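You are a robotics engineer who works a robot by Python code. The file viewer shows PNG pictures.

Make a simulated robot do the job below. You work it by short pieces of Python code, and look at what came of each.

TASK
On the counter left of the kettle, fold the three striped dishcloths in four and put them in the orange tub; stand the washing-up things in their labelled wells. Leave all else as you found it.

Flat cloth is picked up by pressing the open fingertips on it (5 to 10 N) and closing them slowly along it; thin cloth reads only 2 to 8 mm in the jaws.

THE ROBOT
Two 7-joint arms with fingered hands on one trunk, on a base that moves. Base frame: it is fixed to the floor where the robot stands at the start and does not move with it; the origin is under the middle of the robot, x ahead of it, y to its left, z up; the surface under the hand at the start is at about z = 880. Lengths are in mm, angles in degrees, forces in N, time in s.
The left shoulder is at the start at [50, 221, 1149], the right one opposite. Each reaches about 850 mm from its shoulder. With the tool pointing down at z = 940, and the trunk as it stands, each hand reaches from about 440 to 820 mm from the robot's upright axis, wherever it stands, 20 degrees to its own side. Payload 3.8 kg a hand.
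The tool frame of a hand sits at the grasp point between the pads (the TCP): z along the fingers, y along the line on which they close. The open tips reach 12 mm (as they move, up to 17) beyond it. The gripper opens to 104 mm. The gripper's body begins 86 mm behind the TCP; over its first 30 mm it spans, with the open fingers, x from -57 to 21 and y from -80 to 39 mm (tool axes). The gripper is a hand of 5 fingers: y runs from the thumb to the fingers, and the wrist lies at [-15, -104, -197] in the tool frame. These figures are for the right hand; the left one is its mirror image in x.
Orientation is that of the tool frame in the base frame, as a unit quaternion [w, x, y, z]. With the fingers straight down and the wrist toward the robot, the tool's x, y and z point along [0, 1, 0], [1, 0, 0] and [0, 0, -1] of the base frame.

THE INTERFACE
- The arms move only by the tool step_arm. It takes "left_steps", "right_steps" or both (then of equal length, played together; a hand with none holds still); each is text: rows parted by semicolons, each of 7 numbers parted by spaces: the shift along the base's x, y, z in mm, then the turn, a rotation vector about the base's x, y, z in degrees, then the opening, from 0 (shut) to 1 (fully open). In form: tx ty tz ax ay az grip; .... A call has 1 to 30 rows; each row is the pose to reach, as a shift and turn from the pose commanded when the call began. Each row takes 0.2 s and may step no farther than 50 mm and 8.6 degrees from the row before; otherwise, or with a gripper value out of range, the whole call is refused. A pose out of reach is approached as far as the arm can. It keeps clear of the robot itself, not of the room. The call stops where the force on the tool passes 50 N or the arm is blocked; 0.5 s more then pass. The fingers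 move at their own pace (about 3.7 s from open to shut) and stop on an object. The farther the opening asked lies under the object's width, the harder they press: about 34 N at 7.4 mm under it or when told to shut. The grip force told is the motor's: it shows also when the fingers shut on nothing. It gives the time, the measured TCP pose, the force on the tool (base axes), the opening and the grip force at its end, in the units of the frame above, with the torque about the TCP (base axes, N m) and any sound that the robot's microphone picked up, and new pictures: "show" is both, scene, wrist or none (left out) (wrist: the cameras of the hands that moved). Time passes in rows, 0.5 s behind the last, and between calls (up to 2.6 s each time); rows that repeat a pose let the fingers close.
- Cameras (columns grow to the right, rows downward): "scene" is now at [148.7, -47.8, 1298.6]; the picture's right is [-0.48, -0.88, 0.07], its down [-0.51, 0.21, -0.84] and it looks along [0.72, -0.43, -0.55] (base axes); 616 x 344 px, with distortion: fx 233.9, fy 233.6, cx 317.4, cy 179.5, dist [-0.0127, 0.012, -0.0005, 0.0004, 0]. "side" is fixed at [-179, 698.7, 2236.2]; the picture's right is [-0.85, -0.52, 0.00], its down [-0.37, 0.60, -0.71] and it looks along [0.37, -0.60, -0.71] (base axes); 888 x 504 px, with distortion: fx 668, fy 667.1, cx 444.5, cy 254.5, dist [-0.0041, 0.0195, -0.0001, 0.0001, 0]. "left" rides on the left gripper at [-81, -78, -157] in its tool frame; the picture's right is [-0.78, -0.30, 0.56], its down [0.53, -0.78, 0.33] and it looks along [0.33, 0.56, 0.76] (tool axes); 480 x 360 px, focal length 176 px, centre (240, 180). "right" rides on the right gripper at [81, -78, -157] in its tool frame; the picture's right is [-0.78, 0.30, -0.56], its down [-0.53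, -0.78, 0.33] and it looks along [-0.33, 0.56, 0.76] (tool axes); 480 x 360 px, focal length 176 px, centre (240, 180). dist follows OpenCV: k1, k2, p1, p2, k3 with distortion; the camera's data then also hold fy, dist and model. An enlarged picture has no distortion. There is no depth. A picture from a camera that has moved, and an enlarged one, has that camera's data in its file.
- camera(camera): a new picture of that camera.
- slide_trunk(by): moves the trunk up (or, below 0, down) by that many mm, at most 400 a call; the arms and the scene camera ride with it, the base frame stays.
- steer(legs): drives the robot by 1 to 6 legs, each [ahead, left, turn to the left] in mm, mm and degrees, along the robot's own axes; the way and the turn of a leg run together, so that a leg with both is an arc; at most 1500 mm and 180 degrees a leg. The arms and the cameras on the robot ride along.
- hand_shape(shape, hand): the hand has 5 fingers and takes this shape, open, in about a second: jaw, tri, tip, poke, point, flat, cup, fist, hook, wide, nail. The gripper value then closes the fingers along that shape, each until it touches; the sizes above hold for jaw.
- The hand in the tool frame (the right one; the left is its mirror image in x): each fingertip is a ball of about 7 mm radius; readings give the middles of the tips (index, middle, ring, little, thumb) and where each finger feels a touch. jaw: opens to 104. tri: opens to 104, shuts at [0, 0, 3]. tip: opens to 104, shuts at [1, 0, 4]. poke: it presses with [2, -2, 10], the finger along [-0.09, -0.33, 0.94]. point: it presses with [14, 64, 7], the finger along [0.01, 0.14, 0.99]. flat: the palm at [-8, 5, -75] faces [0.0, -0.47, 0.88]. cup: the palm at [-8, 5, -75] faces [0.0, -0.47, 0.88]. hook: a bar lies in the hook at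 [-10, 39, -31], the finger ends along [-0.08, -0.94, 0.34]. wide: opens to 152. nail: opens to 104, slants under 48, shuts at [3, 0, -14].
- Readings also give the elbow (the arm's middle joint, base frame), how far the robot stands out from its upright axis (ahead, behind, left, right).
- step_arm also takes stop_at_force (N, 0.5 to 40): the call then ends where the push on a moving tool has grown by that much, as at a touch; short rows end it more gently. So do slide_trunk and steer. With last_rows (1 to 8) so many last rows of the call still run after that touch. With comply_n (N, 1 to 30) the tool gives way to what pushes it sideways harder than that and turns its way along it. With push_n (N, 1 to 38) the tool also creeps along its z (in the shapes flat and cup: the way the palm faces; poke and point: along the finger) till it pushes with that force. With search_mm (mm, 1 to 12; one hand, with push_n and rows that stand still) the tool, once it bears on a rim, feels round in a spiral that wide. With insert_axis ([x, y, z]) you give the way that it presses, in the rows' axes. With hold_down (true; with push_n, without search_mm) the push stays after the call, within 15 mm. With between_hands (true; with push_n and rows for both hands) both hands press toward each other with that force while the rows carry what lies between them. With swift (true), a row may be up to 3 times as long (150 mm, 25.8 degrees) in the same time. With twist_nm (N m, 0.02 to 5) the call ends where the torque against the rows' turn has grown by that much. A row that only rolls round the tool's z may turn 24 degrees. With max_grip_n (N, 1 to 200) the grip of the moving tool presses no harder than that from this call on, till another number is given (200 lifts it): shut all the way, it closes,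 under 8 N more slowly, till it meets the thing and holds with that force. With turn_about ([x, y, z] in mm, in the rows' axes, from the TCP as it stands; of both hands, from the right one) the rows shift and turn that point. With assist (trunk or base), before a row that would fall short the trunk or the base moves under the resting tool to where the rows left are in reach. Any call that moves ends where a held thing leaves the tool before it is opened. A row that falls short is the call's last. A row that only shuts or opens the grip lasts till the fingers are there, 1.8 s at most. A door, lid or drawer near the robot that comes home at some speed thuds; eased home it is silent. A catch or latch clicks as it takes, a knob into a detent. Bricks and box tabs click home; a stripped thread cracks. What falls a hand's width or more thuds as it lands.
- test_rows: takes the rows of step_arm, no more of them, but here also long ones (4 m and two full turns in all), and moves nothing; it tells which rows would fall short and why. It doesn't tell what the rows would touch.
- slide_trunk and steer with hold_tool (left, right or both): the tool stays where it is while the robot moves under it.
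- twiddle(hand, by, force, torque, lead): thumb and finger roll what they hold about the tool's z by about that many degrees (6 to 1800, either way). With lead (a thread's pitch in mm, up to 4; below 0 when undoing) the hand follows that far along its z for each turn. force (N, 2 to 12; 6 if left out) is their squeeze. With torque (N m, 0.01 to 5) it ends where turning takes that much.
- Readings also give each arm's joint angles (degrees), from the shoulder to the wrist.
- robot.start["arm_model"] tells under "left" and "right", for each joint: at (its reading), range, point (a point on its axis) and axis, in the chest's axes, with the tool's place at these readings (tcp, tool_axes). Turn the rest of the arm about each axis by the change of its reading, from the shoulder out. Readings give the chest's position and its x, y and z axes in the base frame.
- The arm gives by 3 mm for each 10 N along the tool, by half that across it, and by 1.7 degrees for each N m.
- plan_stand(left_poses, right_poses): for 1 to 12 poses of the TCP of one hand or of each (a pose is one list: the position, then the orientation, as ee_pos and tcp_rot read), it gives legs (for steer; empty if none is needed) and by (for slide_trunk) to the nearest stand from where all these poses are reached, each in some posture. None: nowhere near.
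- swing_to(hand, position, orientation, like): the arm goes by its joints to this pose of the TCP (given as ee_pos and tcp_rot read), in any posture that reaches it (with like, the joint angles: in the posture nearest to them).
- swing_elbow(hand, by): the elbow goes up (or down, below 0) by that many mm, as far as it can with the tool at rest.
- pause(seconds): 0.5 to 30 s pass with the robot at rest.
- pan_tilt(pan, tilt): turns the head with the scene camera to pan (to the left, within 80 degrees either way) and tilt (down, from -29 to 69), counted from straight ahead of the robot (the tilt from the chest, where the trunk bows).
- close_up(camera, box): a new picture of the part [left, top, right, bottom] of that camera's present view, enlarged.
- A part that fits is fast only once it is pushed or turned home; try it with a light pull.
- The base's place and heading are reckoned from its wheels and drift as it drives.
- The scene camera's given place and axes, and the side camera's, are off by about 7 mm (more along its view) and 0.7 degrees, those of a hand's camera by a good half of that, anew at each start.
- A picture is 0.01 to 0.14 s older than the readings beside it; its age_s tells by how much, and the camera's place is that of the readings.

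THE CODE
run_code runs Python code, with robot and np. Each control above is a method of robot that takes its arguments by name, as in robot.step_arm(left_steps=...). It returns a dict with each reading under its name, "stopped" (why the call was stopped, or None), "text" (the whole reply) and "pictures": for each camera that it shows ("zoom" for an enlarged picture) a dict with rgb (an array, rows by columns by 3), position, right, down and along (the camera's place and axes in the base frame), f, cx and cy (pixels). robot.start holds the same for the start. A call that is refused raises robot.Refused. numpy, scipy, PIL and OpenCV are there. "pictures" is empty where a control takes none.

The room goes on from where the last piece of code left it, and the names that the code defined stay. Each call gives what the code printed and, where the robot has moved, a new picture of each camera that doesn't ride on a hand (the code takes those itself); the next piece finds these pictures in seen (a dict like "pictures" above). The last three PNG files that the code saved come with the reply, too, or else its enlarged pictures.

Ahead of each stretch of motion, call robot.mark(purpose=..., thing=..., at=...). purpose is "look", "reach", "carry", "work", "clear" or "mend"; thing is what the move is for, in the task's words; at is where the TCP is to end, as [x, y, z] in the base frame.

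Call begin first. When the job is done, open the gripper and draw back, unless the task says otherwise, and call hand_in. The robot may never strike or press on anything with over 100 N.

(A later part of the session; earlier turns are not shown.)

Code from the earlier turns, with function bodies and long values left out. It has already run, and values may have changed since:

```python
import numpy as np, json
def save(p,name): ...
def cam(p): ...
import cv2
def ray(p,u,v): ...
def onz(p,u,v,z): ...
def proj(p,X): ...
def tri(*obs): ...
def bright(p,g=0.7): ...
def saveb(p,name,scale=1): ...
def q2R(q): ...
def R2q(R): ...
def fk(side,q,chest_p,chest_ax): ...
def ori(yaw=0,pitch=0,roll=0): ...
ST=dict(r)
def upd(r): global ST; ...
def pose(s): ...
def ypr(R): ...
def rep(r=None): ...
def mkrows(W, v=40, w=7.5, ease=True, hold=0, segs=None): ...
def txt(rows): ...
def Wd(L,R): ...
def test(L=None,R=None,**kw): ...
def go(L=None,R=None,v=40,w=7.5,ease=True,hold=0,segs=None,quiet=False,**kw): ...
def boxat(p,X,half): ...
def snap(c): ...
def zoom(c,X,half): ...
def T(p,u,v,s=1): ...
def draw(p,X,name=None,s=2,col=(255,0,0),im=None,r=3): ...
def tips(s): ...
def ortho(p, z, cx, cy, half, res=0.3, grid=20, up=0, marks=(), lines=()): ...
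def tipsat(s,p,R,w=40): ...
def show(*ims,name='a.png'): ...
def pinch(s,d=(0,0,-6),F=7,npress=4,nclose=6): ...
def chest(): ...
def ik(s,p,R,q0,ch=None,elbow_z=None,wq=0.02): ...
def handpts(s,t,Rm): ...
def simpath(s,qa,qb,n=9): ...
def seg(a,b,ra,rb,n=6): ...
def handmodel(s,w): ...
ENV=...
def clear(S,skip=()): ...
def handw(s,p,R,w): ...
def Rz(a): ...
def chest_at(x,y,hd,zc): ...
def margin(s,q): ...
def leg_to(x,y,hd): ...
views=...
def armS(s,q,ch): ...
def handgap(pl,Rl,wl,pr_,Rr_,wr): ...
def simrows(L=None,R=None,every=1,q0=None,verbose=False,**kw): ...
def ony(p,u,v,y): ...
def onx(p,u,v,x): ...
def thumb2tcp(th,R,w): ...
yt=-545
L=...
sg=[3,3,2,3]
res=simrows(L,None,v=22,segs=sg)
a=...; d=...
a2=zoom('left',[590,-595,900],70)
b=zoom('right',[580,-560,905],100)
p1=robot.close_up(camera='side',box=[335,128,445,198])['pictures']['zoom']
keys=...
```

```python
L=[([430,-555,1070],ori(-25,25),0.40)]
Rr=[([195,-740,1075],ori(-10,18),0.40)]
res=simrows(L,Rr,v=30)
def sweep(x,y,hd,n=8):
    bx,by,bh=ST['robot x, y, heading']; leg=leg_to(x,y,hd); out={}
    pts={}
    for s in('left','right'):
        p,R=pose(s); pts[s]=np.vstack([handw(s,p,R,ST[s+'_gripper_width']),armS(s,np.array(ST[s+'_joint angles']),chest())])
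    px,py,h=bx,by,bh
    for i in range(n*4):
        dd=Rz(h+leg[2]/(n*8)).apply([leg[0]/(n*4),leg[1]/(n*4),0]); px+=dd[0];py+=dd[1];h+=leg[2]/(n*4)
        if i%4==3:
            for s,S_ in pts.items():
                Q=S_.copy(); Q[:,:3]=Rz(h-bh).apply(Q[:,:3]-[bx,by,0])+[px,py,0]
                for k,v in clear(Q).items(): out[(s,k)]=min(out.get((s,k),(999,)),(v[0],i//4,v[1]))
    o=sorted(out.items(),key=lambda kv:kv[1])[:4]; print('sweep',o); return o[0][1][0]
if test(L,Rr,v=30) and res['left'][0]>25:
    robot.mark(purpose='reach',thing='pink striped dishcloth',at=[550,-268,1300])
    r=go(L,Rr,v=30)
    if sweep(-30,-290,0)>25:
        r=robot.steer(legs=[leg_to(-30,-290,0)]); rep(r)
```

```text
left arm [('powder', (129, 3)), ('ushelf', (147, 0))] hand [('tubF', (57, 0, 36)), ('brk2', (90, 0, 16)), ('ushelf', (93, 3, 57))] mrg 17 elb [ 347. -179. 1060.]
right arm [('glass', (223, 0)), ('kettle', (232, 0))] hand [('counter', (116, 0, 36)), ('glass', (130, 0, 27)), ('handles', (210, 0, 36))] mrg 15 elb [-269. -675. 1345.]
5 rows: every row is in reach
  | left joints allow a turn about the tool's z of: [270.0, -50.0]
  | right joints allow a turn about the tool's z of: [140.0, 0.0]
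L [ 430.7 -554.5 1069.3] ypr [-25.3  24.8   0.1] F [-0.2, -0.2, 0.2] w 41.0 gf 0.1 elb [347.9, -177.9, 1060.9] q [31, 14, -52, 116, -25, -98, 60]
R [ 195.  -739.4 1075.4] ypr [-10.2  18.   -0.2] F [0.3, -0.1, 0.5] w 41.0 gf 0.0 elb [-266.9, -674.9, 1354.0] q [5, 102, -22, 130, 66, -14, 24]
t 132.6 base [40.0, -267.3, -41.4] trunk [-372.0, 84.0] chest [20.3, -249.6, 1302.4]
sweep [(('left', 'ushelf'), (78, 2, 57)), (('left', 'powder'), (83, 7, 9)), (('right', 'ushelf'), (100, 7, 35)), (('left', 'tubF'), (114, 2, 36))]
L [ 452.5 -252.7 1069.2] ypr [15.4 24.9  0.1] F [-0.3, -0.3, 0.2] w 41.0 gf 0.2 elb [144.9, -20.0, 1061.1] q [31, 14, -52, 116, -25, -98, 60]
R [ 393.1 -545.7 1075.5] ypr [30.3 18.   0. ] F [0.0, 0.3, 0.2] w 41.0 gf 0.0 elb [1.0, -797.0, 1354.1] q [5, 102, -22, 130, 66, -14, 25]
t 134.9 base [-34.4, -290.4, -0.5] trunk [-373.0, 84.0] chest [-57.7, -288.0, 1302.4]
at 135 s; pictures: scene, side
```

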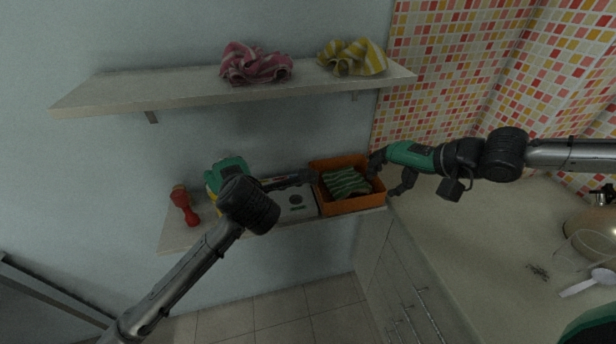

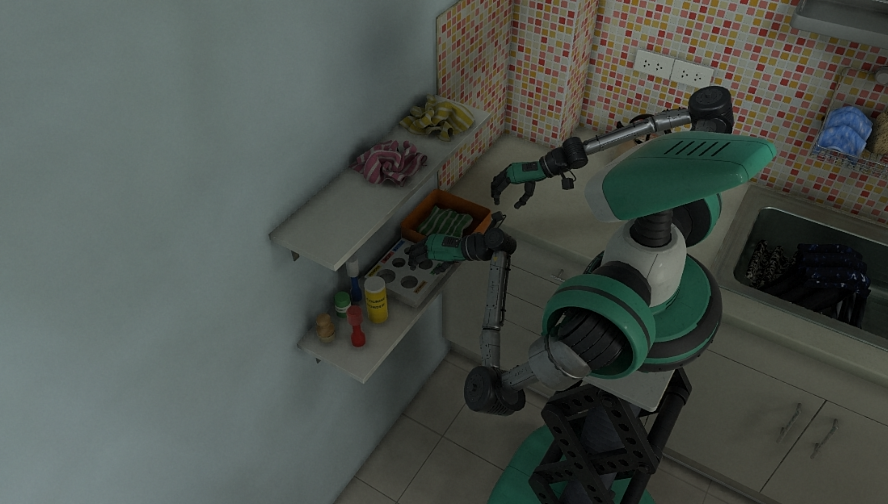

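```python
L=[([455,-245,1200],ori(8,25),None),([462,-235,1320],ori(2,15),None),([520,-225,1345],ori(-3,6),None)]
Rr=[([430,-520,1200],ori(30,18),None),([455,-490,1320],ori(30,12),None),([490,-450,1350],ori(30,8),None)]
res=simrows(L,Rr,v=35,verbose=True); test(L,Rr,v=35)
qa=np.array(ST['right_joint angles'])
qb,e=ik('right',np.array([490,-450,1350.]),ori(30,8),np.array([80,45,-45,100,80,-80,10.])); print(qb,e)
simpath('right',qa,qb)
```

```text
0 [ 453. -252. 1085.] [ 32.  14. -51. 118. -23. -99.  58.] [ 150.  -21. 1064.] 0
1 [ 453. -251. 1112.] [  34.   14.  -49.  120.  -21. -101.   54.] [ 160.  -22. 1071.] 0
2 [ 454. -249. 1145.] [  38.   13.  -46.  122.  -17. -103.   50.] [ 174.  -26. 1081.] 0
3 [ 454. -246. 1179.] [  41.   12.  -44.  123.  -14. -105.   47.] [ 188.  -31. 1093.] 0
4 [ 455. -244. 1212.] [  45.   10.  -41.  123.  -10. -108.   43.] [ 203.  -38. 1108.] 0
5 [ 456. -242. 1248.] [  51.    7.  -37.  121.   -5. -112.   39.] [ 222.  -50. 1130.] 0
6 [ 458. -239. 1284.] [  48.  -12.  -23.  117.  -21. -113.   17.] [ 209. -144. 1129.] 0
7 [ 461. -236. 1312.] [  52.  -21.  -16.  113.  -26. -113.    7.] [ 209. -182. 1152.] 7
8 [ 473. -232. 1331.] [  57.  -21.  -12.  108.  -22. -113.    5.] [ 223. -180. 1173.] 16
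9 [ 501. -228. 1341.] [  65.  -21.   -6.   97.  -19. -113.    3.] [ 240. -178. 1208.] 13
10 [ 520. -225. 1345.] [  70.  -21.   -2.   88.  -18. -113.    2.] [ 248. -176. 1231.] 8
10 [ 520. -225. 1345.] [  70.  -21.   -2.   88.  -18. -113.    2.] [ 248. -176. 1231.] 8
left arm [('ushelf', (184, 0)), ('wall', (243, 10))] hand [('ushelf', (13, 5, 0)), ('powder', (97, 0, 9)), ('wall', (116, 10, 21))] mrg 2 elb [ 248. -176. 1231.]
0 [ 398. -543. 1090.] [  4. 103. -18. 130.  71. -16.  22.] [   2. -797. 1357.] 0
1 [ 406. -538. 1115.] [  2. 103. -12. 129.  77. -20.  19.] [   4. -796. 1361.] 0
2 [ 416. -532. 1147.] [ -2. 105.  -2. 128.  84. -22.  17.] [  10. -792. 1374.] 0
3 [ 425. -525. 1179.] [ -5. 108.   6. 126.  92. -24.  15.] [  16. -786. 1393.] 0
4 [ 433. -518. 1212.] [ -7. 112.  13. 124.  99. -27.  13.] [  22. -779. 1410.] 0
5 [ 439. -511. 1247.] [ -9. 115.  19. 121. 107. -31.  11.] [  28. -770. 1427.] 0
6 [ 444. -504. 1282.] [-11. 119.  26. 116. 114. -36.   8.] [  36. -758. 1447.] 0
7 [ 451. -494. 1312.] [-14. 124.  32. 111. 121. -40.   6.] [  47. -743. 1466.] 0
8 [ 464. -480. 1332.] [-18. 130.  36. 105. 125. -43.   5.] [  64. -723. 1484.] 0
9 [ 480. -461. 1345.] [-22. 136.  40.  98. 129. -45.   4.] [  85. -701. 1497.] 0
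10 [ 490. -450. 1350.] [-24. 139.  42.  94. 131. -46.   4.] [  97. -688. 1503.] 0
10 [ 490. -450. 1350.] [-24. 139.  42.  94. 131. -46.   4.] [  97. -688. 1503.] 0
right arm [('ushelf', (179, 2)), ('wall', (255, 10))] hand [('ushelf', (18, 5, 27)), ('brk2', (113, 4, 29)), ('wall', (134, 10, 30))] mrg 8 elb [  97. -688. 1503.]
11 rows: every row is in reach
[ 88.4  43.3 -46.4  94.4  77.2 -88.7  14.9] 0.00303558575228193
0.00 [ 393. -546. 1076.] [30.2 18.   0. ] maxx 442.0 elb [   0. -798. 1354.]
0.12 [ 428. -571. 1101.] [23.9 19.3 -0.1] maxx 474.0 elb [  -1. -802. 1319.]
0.25 [ 456. -583. 1126.] [19.  19.9  1.4] maxx 500.0 elb [  11. -801. 1288.]
0.38 [ 479. -582. 1152.] [16.  19.5  3.6] maxx 522.0 elb [  35. -795. 1262.]
0.50 [ 497. -569. 1182.] [15.4 18.3  5.5] maxx 540.0 elb [  67. -784. 1247.]
0.62 [ 509. -545. 1217.] [16.9 16.6  6.5] maxx 554.0 elb [ 104. -769. 1244.]
0.75 [ 513. -515. 1257.] [20.3 14.3  6. ] maxx 560.0 elb [ 142. -749. 1254.]
0.88 [ 507. -483. 1302.] [25.  11.5  3.9] maxx 558.0 elb [ 177. -725. 1277.]
1.00 [ 490. -450. 1350.] [30.  8.  0.] maxx 547.0 elb [ 205. -697. 1311.]
at 135 s; pictures: scene, side
```

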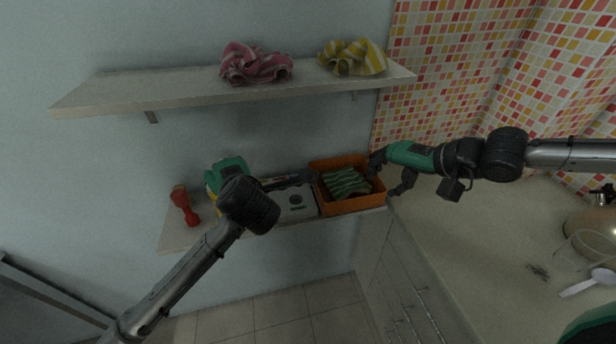

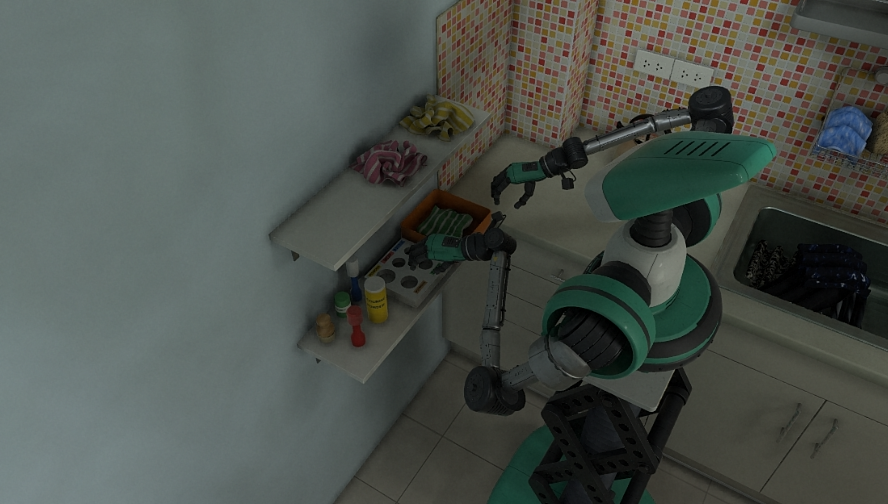

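```python
robot.mark(purpose='reach',thing='pink striped dishcloth',at=[490,-450,1350])
r=robot.swing_elbow(hand='right',by=-170); rep(r)
L=[([436,-215,1190],ori(-5,25),None),([440,-190,1315],ori(-12,18),None),([505,-205,1345],ori(-10,8),None)]
Rr=[([410,-520,1190],ori(30,20),None),([432,-490,1315],ori(30,16),None),([485,-450,1350],ori(30,10),None)]
res=simrows(L,Rr,v=35,verbose=True,every=2); test(L,Rr,v=35)
```

```text
| right hand out of reach, approached as far as the arm can: row 1
L [ 452.6 -252.7 1069.4] ypr [15.4 24.9  0.1] F [-0.2, -0.3, 0.3] w 41.0 gf 0.0 elb [144.9, -20.0, 1061.1] q [31, 14, -52, 116, -25, -98, 60]
R [ 393.2 -545.5 1075.1] ypr [30.1 18.   0. ] F [0.1, 0.3, 0.3] w 41.0 gf 0.1 elb [-19.0, -802.0, 1284.0] q [116, 95, -128, 130, 71, -27, 11]
t 138.0 base [-34.4, -290.4, -0.6] trunk [-373.0, 84.0] chest [-57.7, -287.6, 1302.6]
0 [ 449. -247. 1084.] [ 31.  16. -50. 120. -21. -97.  57.] [ 145.   -9. 1063.] 0
2 [ 439. -228. 1144.] [ 33.  22. -41. 131.  -6. -95.  46.] [ 152.   23. 1078.] 0
4 [ 436. -210. 1212.] [ 40.  23. -31. 134.  10. -99.  37.] [ 177.   29. 1102.] 0
6 [ 438. -193. 1286.] [  53.   19.  -23.  128.   24. -109.   30.] [ 222.   14. 1150.] 0
8 [ 456. -193. 1331.] [  67.   18.  -25.  114.   34. -113.   30.] [ 253.   11. 1212.] 0
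10 [ 505. -205. 1345.] [  76.   13.  -28.   95.   33. -112.   27.] [ 270.  -17. 1254.] 0
10 [ 505. -205. 1345.] [  76.   13.  -28.   95.   33. -112.   27.] [ 270.  -17. 1254.] 0
left arm [('ushelf', (177, 10)), ('wall', (260, 10))] hand [('ushelf', (32, 4, 20)), ('powder', (96, 0, 9)), ('wall', (129, 10, 30))] mrg 2 elb [ 270.  -17. 1254.]
0 [ 395. -543. 1089.] [ 117.   95. -127.  130.   72.  -28.   11.] [ -19. -802. 1285.] 0
2 [ 403. -530. 1145.] [ 122.   94. -122.  131.   77.  -35.   13.] [ -10. -802. 1292.] 0
4 [ 413. -516. 1211.] [ 128.   88. -116.  129.   84.  -42.   16.] [  12. -800. 1313.] 0
6 [ 423. -501. 1284.] [ 134.   79. -110.  122.   94.  -51.   17.] [  44. -791. 1351.] 0
8 [ 448. -476. 1332.] [ 135.   66. -107.  111.  101.  -57.   17.] [  87. -765. 1397.] 0
10 [ 485. -450. 1350.] [ 133.   53. -106.   97.  105.  -59.   15.] [ 129. -728. 1428.] 0
10 [ 485. -450. 1350.] [ 133.   53. -106.   97.  105.  -59.   15.] [ 129. -728. 1428.] 0
right arm [('ushelf', (195, 2)), ('wall', (265, 10))] hand [('ushelf', (42, 4, 30)), ('brk2', (133, 4, 28)), ('wall', (140, 10, 30))] mrg 13 elb [ 129. -728. 1428.]
11 rows: every row is in reach
at 138 s; pictures: scene, side
```

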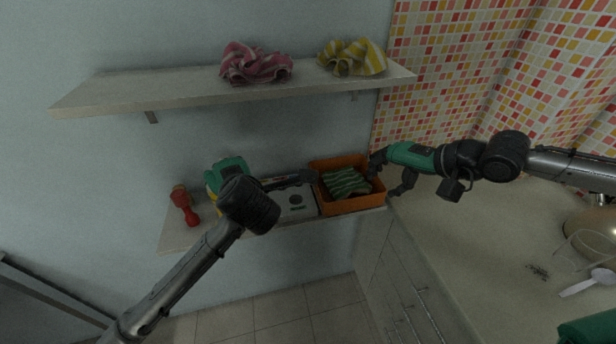

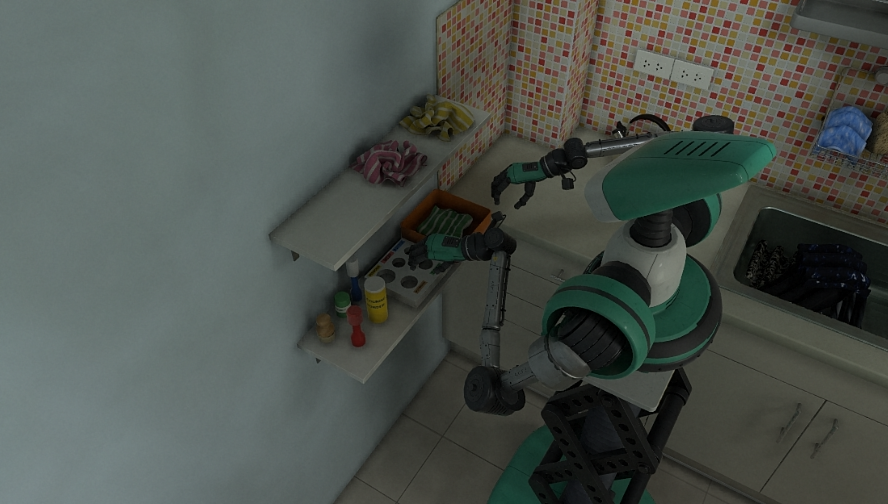

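```python
r=go(L,Rr,v=35)
X=[560,-310,1270]
a=zoom('left',X,130); b=zoom('right',X,130); c=zoom('scene',X,130)
show(cv2.resize(bright(a),None,fx=2,fy=2,interpolation=cv2.INTER_CUBIC),cv2.resize(bright(b),None,fx=2,fy=2,interpolation=cv2.INTER_CUBIC))
show(ortho(a,1261,570,-310,110),ortho(b,1261,570,-310,110),name='b.png'); saveb(c,'c.png',2)
```

```text
| left joints allow a turn about the tool's z of: [110.0, -110.0]
  | right joints allow a turn about the tool's z of: [150.0, -100.0]
L [ 505.  -204.5 1344.5] ypr [-10.3   8.1  -0. ] F [-0.4, -0.1, -0.3] w 41.0 gf 0.1 elb [265.0, 16.0, 1276.1] q [81, 20, -36, 95, 43, -107, 33]
R [ 485.3 -450.2 1350.2] ypr [30.1  9.8  0.1] F [0.1, -0.3, -0.2] w 41.0 gf 0.1 elb [130.9, -728.0, 1424.9] q [132, 54, -104, 97, 105, -60, 15]
t 140.6 base [-34.4, -290.4, -0.6] trunk [-373.0, 84.0] chest [-57.3, -287.5, 1302.3]
at 141 s; pictures: scene, side, a.png, b.png, c.png
```

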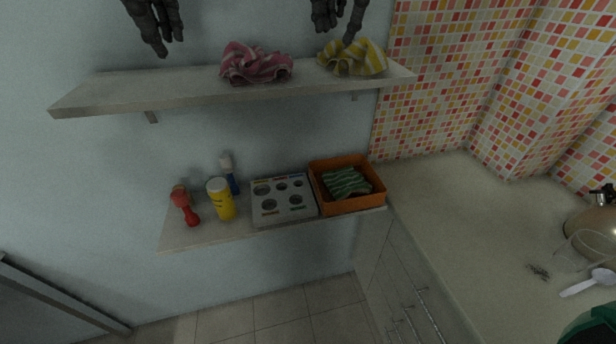

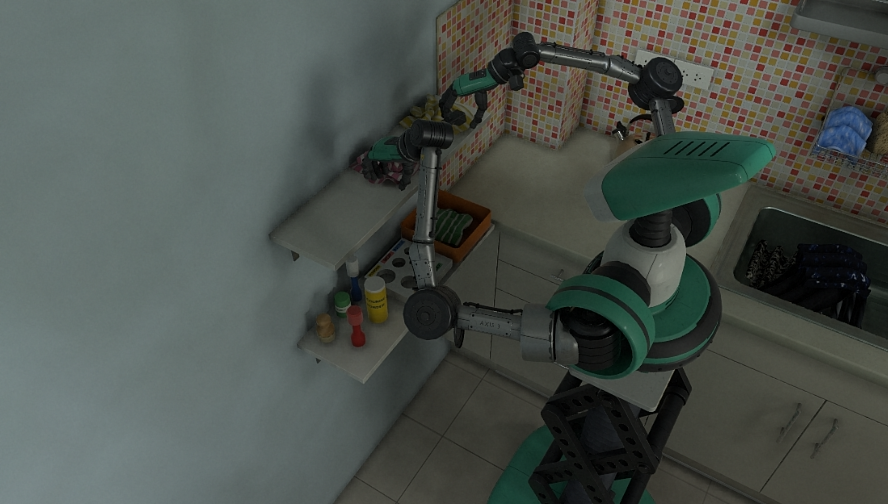

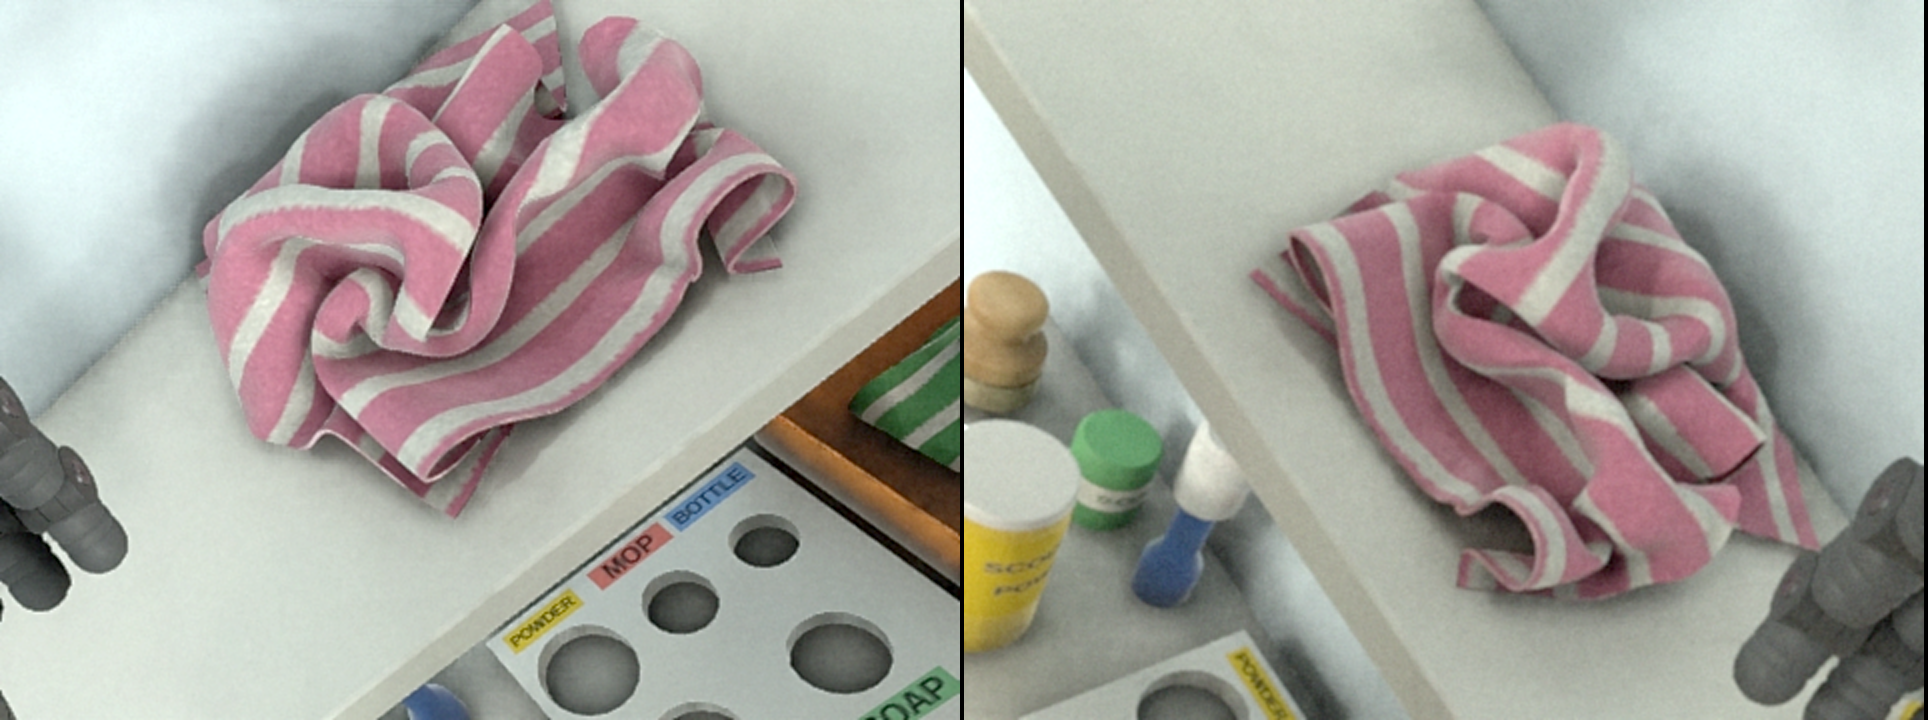

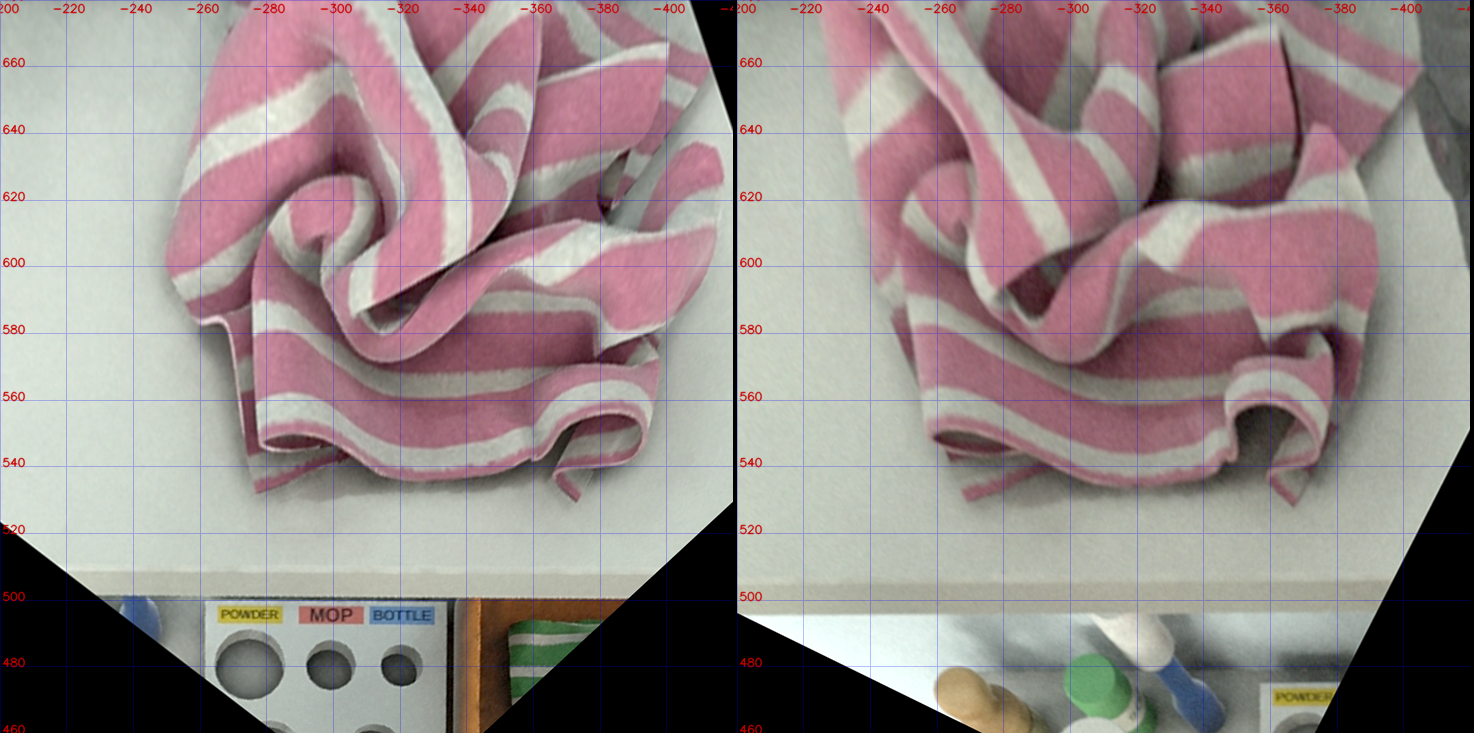

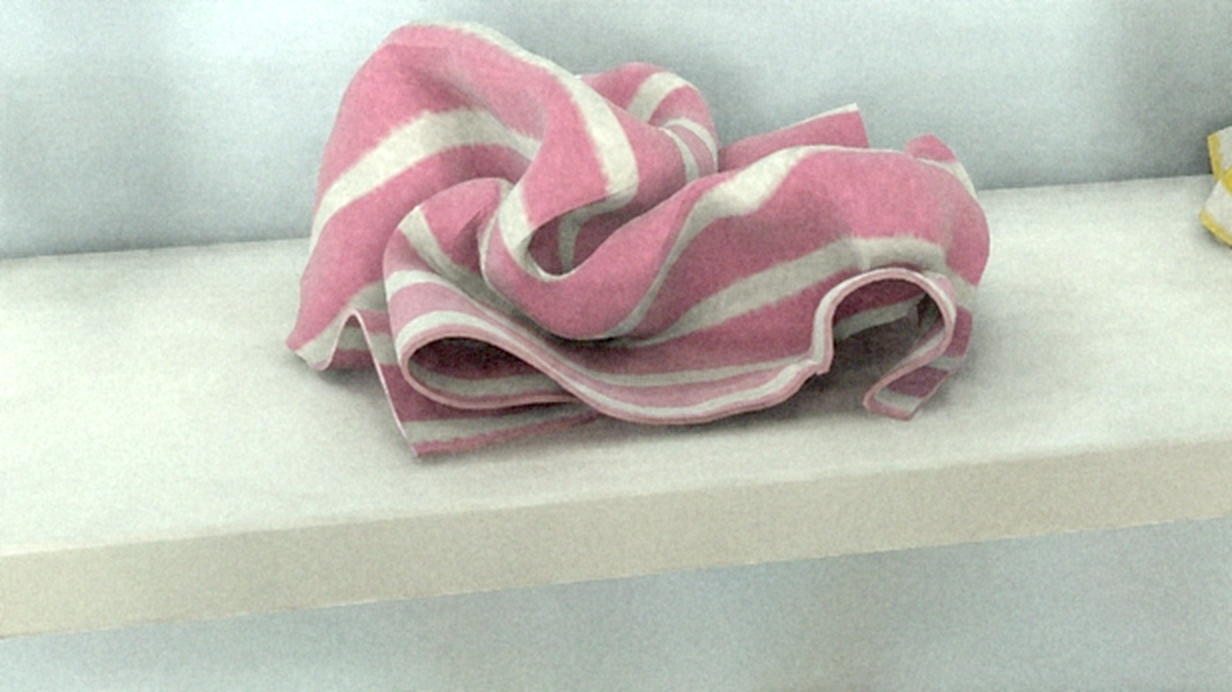

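```python
print('A',tri(T(a,457,518,2),T(b,1250-964,274,2)),'B',tri(T(a,781,266,2),T(b,1455-964,588,2)))
print('Zend',tri(T(a,430,482,2),T(b,1290-964,232,2)))
Rp=ori(12,32); th=np.array([537,-279,1274.])
L=[(thumb2tcp([520,-262,1305],ori(5,24),41),ori(5,24),None),(thumb2tcp([524,-277,1280],Rp,41),Rp,None),(thumb2tcp([532,-279,1275],Rp,41),Rp,None)]
print(handgap(L[-1][0],Rp,41,*pose('right'),41))
res=simrows(L,None,v=20); test(L,None,v=20)
```

```text
A (array([ 523. , -276.5, 1272.8]), [1.5, 1.5]) B (array([ 523.9, -369. , 1268.1]), [1.4, 1.4])
Zend (array([ 527.1, -277.3, 1288. ]), [0.5, 0.5])
(np.float64(49.0), (np.int64(65), np.int64(43)))
left arm [('ushelf', (159, 6)), ('wall', (258, 1))] hand [('ushelf', (8, 6, 36)), ('wall', (97, 6, 0)), ('brk1', (175, 0, 27))] mrg 9 elb [ 270.  -27. 1245.]
7 rows: every row is in reach
at 141 s; pictures: scene, side
```

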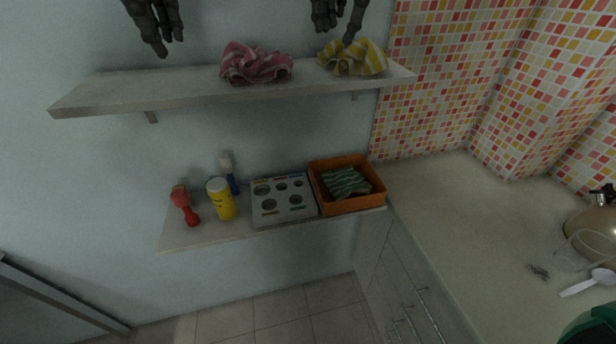

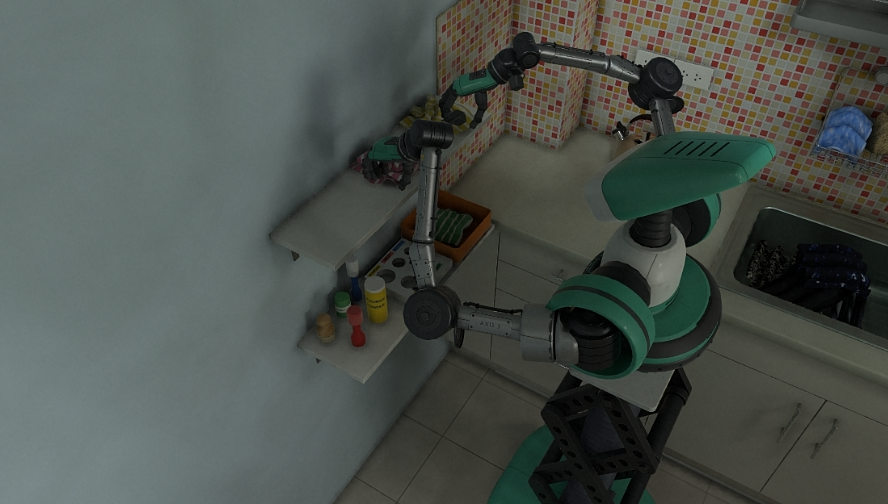

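```python
print(pose('left'), pose('right'))
views([540,-320,1275],110,90,90)
```

```text
(array([ 505. , -204.5, 1344.5]), Rotation.from_matrix(array([[ 0.2,  1. ,  0.1],
                            [ 1. , -0.2, -0. ],
                            [-0. ,  0.1, -1. ]]))) (array([ 485.3, -450.2, 1350.2]), Rotation.from_matrix(array([[-0.5,  0.9,  0.1],
                            [ 0.9,  0.5,  0.1],
                            [ 0. ,  0.2, -1. ]])))
at 141 s; pictures: a.png, b.png
```

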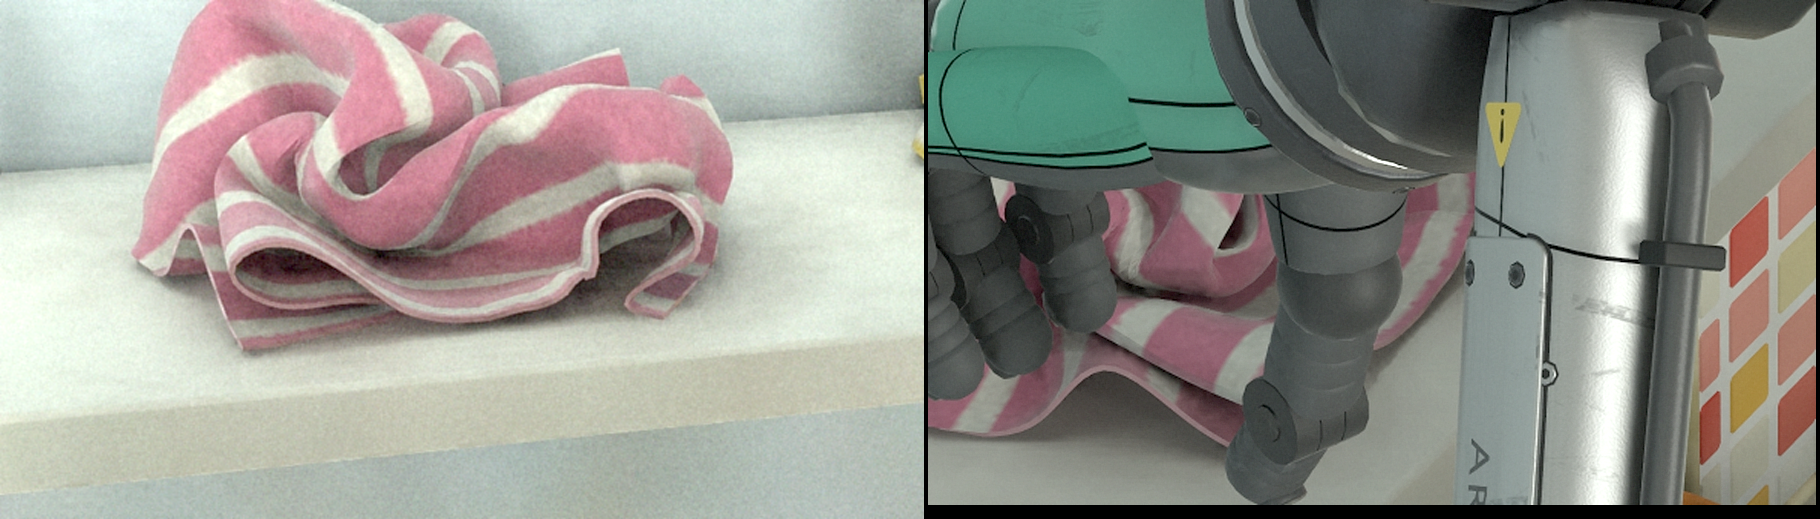

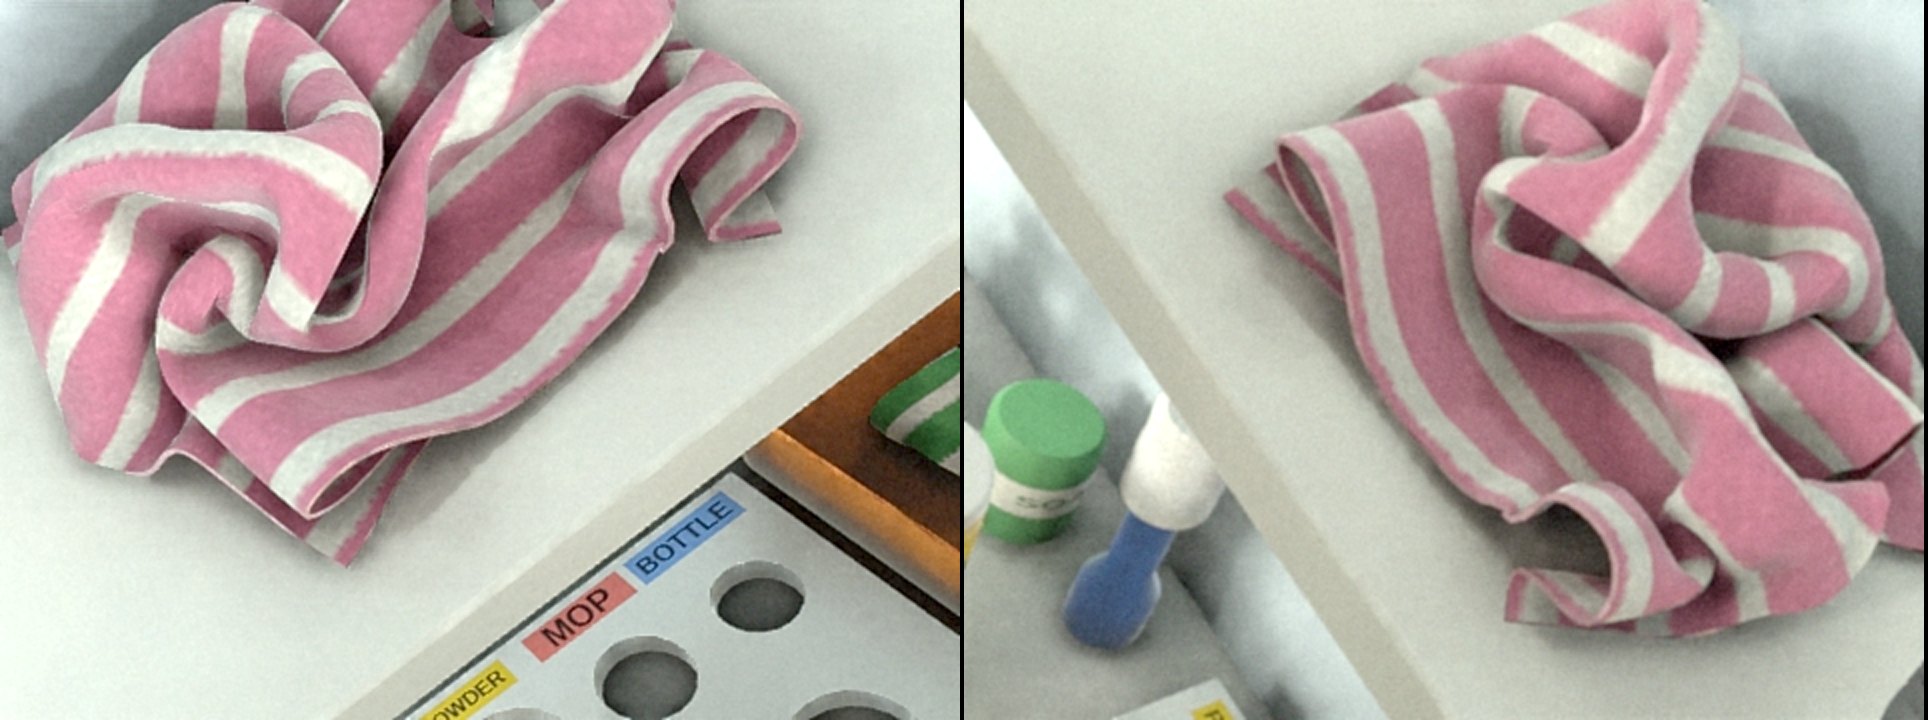

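```python
for w in L: print(np.round(w[0],1), ypr(w[1]), w[2])
a=zoom('left',[530,-280,1270],55); b=zoom('right',[530,-280,1270],55); c=zoom('scene',[530,-280,1270],45)
show(bright(a),bright(b)); show(bright(c),name='b.png')
print(a['rgb'].shape,c['rgb'].shape)
print(ENV)
```

```text
[ 543.9 -259.9 1320. ] [ 5. 24.  0.] None
[ 545.2 -272.5 1298.2] [12. 32. -0.] None
[ 553.2 -274.5 1293.2] [12. 32. -0.] None
(360, 480, 3) (346, 616, 3)
{'ushelf': ([505, -640, 1241], [690, 15, 1260]), 'wall': ([684, -1300, 0], [900, 900, 2500]), 'lshelf': ([471, -645, 860], [690, 19, 877]), 'counter': ([-1500, -1300, 830], [690, -664, 878]), 'pillar': ([466, -1300, 870], [690, -1078, 2500]), 'back': ([-1500, -1400, 870], [690, -1260, 2500]), 'tubF': ([484, -643, 877], [489, -445, 941]), 'tubB': ([678, -643, 877], [684, -445, 941]), 'tubL': ([484, -449, 877], [684, -444, 941]), 'tubR': ([484, -644, 877], [684, -639, 941]), 'holder': ([483, -421, 877], [654, -237, 912]), 'glass': ([155, -1013, 877], [226, -942, 980]), 'kettle': ([100, -1250, 877], [300, -1050, 1110]), 'powder': ([528, -193, 877], [583, -137, 1012]), 'mop': ([528, -92, 877], [570, -50, 1005]), 'soap': ([618, -152, 877], [664, -106, 945]), 'bottle': ([624, -205, 877], [658, -171, 1031]), 'pot': ([600, -66, 877], [652, -16, 959]), 'brk1': ([590, -45, 1135], [690, -30, 1241]), 'brk2': ([590, -598, 1135], [690, -580, 1241]), 'handles': ([40, -660, 500], [262, -615, 815])}
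at 141 s; pictures: a.png, b.png
```

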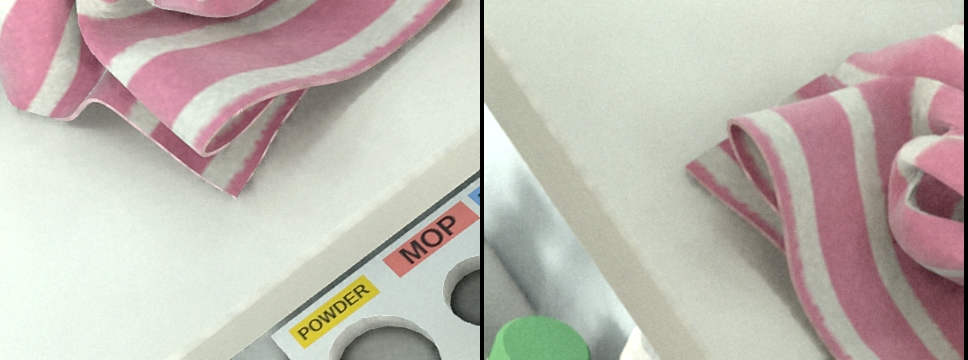

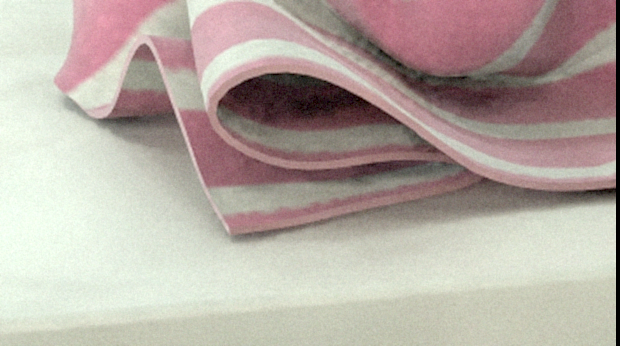

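```python
print('A',tri(T(a,235,197),T(b,203,168)),tri(T(a,235,197),T(c,231,234)),tri(T(b,203,168),T(c,231,234)))
print('pleat',tri(T(a,203,155),T(b,246,123)),tri(T(a,203,155),T(c,210,112)))
print('ridge',tri(T(a,97,100),T(b,343,74)),tri(T(a,97,100),T(c,147,39)))
for z in (1262,1266,1270):
    print(z,onz(a,235,197,z),onz(b,203,168,z),onz(c,231,234,z))
    print('  edge',onz(a,340,250,z),onz(a,440,160,z),onz(b,60,120,z),onz(b,150,270,z))
print(a['position'],b['position'],c['position'])
```

```text
A (array([ 524.1, -275.9, 1271.4]), [1.6, 1.6]) (array([ 530.6, -271.8, 1262.2]), [4.9, 4.9]) (array([ 530.8, -267.6, 1260.6]), [1.0, 1.0])
pleat (array([ 528.6, -276.7, 1286.4]), [1.2, 1.2]) (array([ 534. , -272.5, 1278.9]), [4.8, 4.8])
ridge (array([ 558.8, -267.9, 1288.7]), [0.6, 0.6]) (array([ 565.9, -263.2, 1279.7]), [4.9, 4.9])
1262 [ 531.8 -276.6 1262. ] [ 529.2 -269.7 1262. ] [ 529. -267. 1262.]
  edge [ 505.3 -284.9 1262. ] [ 507.6 -312.6 1262. ] [ 504.8 -252.8 1262. ] [ 502.3 -293.  1262. ]
1266 [ 529.3 -276.4 1266. ] [ 526.2 -272.5 1266. ] [ 518.2 -268.  1266. ]
  edge [ 503.4 -284.6 1266. ] [ 505.6 -311.8 1266. ] [ 502.2 -255.8 1266. ] [ 499.8 -295.4 1266. ]
1270 [ 526.9 -276.3 1270. ] [ 523.1 -275.3 1270. ] [ 507.5 -269.  1270. ]
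  edge [ 501.4 -284.3 1270. ] [ 503.5 -311.  1270. ] [ 499.6 -258.9 1270. ] [ 497.2 -297.8 1270. ]
[ 393.1 -267.7 1489.6] [ 355.7 -431.7 1493.2] [  62.3 -310.4 1436. ]
at 141 s; pictures: none, as the robot has not moved
```

```python
Rp=ori(10,32)
L=[(thumb2tcp((518,-262,1303),ori(4,24),41),ori(4,24),None),(thumb2tcp((526,-274,1280),Rp,41),Rp,None),(thumb2tcp((533,-280,1275),Rp,41),Rp,None)]
ok=test(L,v=25,segs=[3,2,2]); res=simrows(L,v=25,segs=[3,2,2]); print(res)
if ok:
    robot.mark(purpose='reach',thing='pink striped dishcloth',at=[float(x) for x in L[-1][0].round()])
    go(L,v=25,segs=[3,2,2])
    print(tips('left').round(1))
    views([540,-285,1270],70,90,60)
```

```text
8 rows: every row is in reach
left arm [('ushelf', (159, 7)), ('wall', (262, 0))] hand [('ushelf', (8, 6, 36)), ('wall', (95, 7, 0)), ('brk1', (176, 0, 27))] mrg 10 elb [ 269.  -24. 1242.]
{'left': (159, 8)}
  | left joints allow a turn about the tool's z of: [160.0, -30.0]
L [ 554.4 -276.8 1293.5] ypr [10.5 31.8 -0.5] F [-0.3, -0.3, 0.2] w 41.0 gf 0.0 elb [269.1, -26.0, 1241.1] q [76, 13, -56, 98, 7, -98, 60]
R [ 484.9 -450.5 1350.2] ypr [30.   9.9  0.1] F [0.3, 0.1, -0.1] w 41.0 gf 0.0 elb [131.0, -729.0, 1424.0] q [132, 54, -104, 97, 105, -60, 15]
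t 142.7 base [-34.4, -290.4, -0.6] trunk [-373.0, 84.0] chest [-57.5, -287.6, 1302.4]
[[ 581.2 -278.1 1304.7]
 [ 578.2 -260.7 1303.8]
 [ 572.4 -244.9 1308.4]
 [ 566.1 -230.2 1318.9]
 [ 532.  -280.3 1276. ]]
at 143 s; pictures: scene, side, a.png, b.png
```

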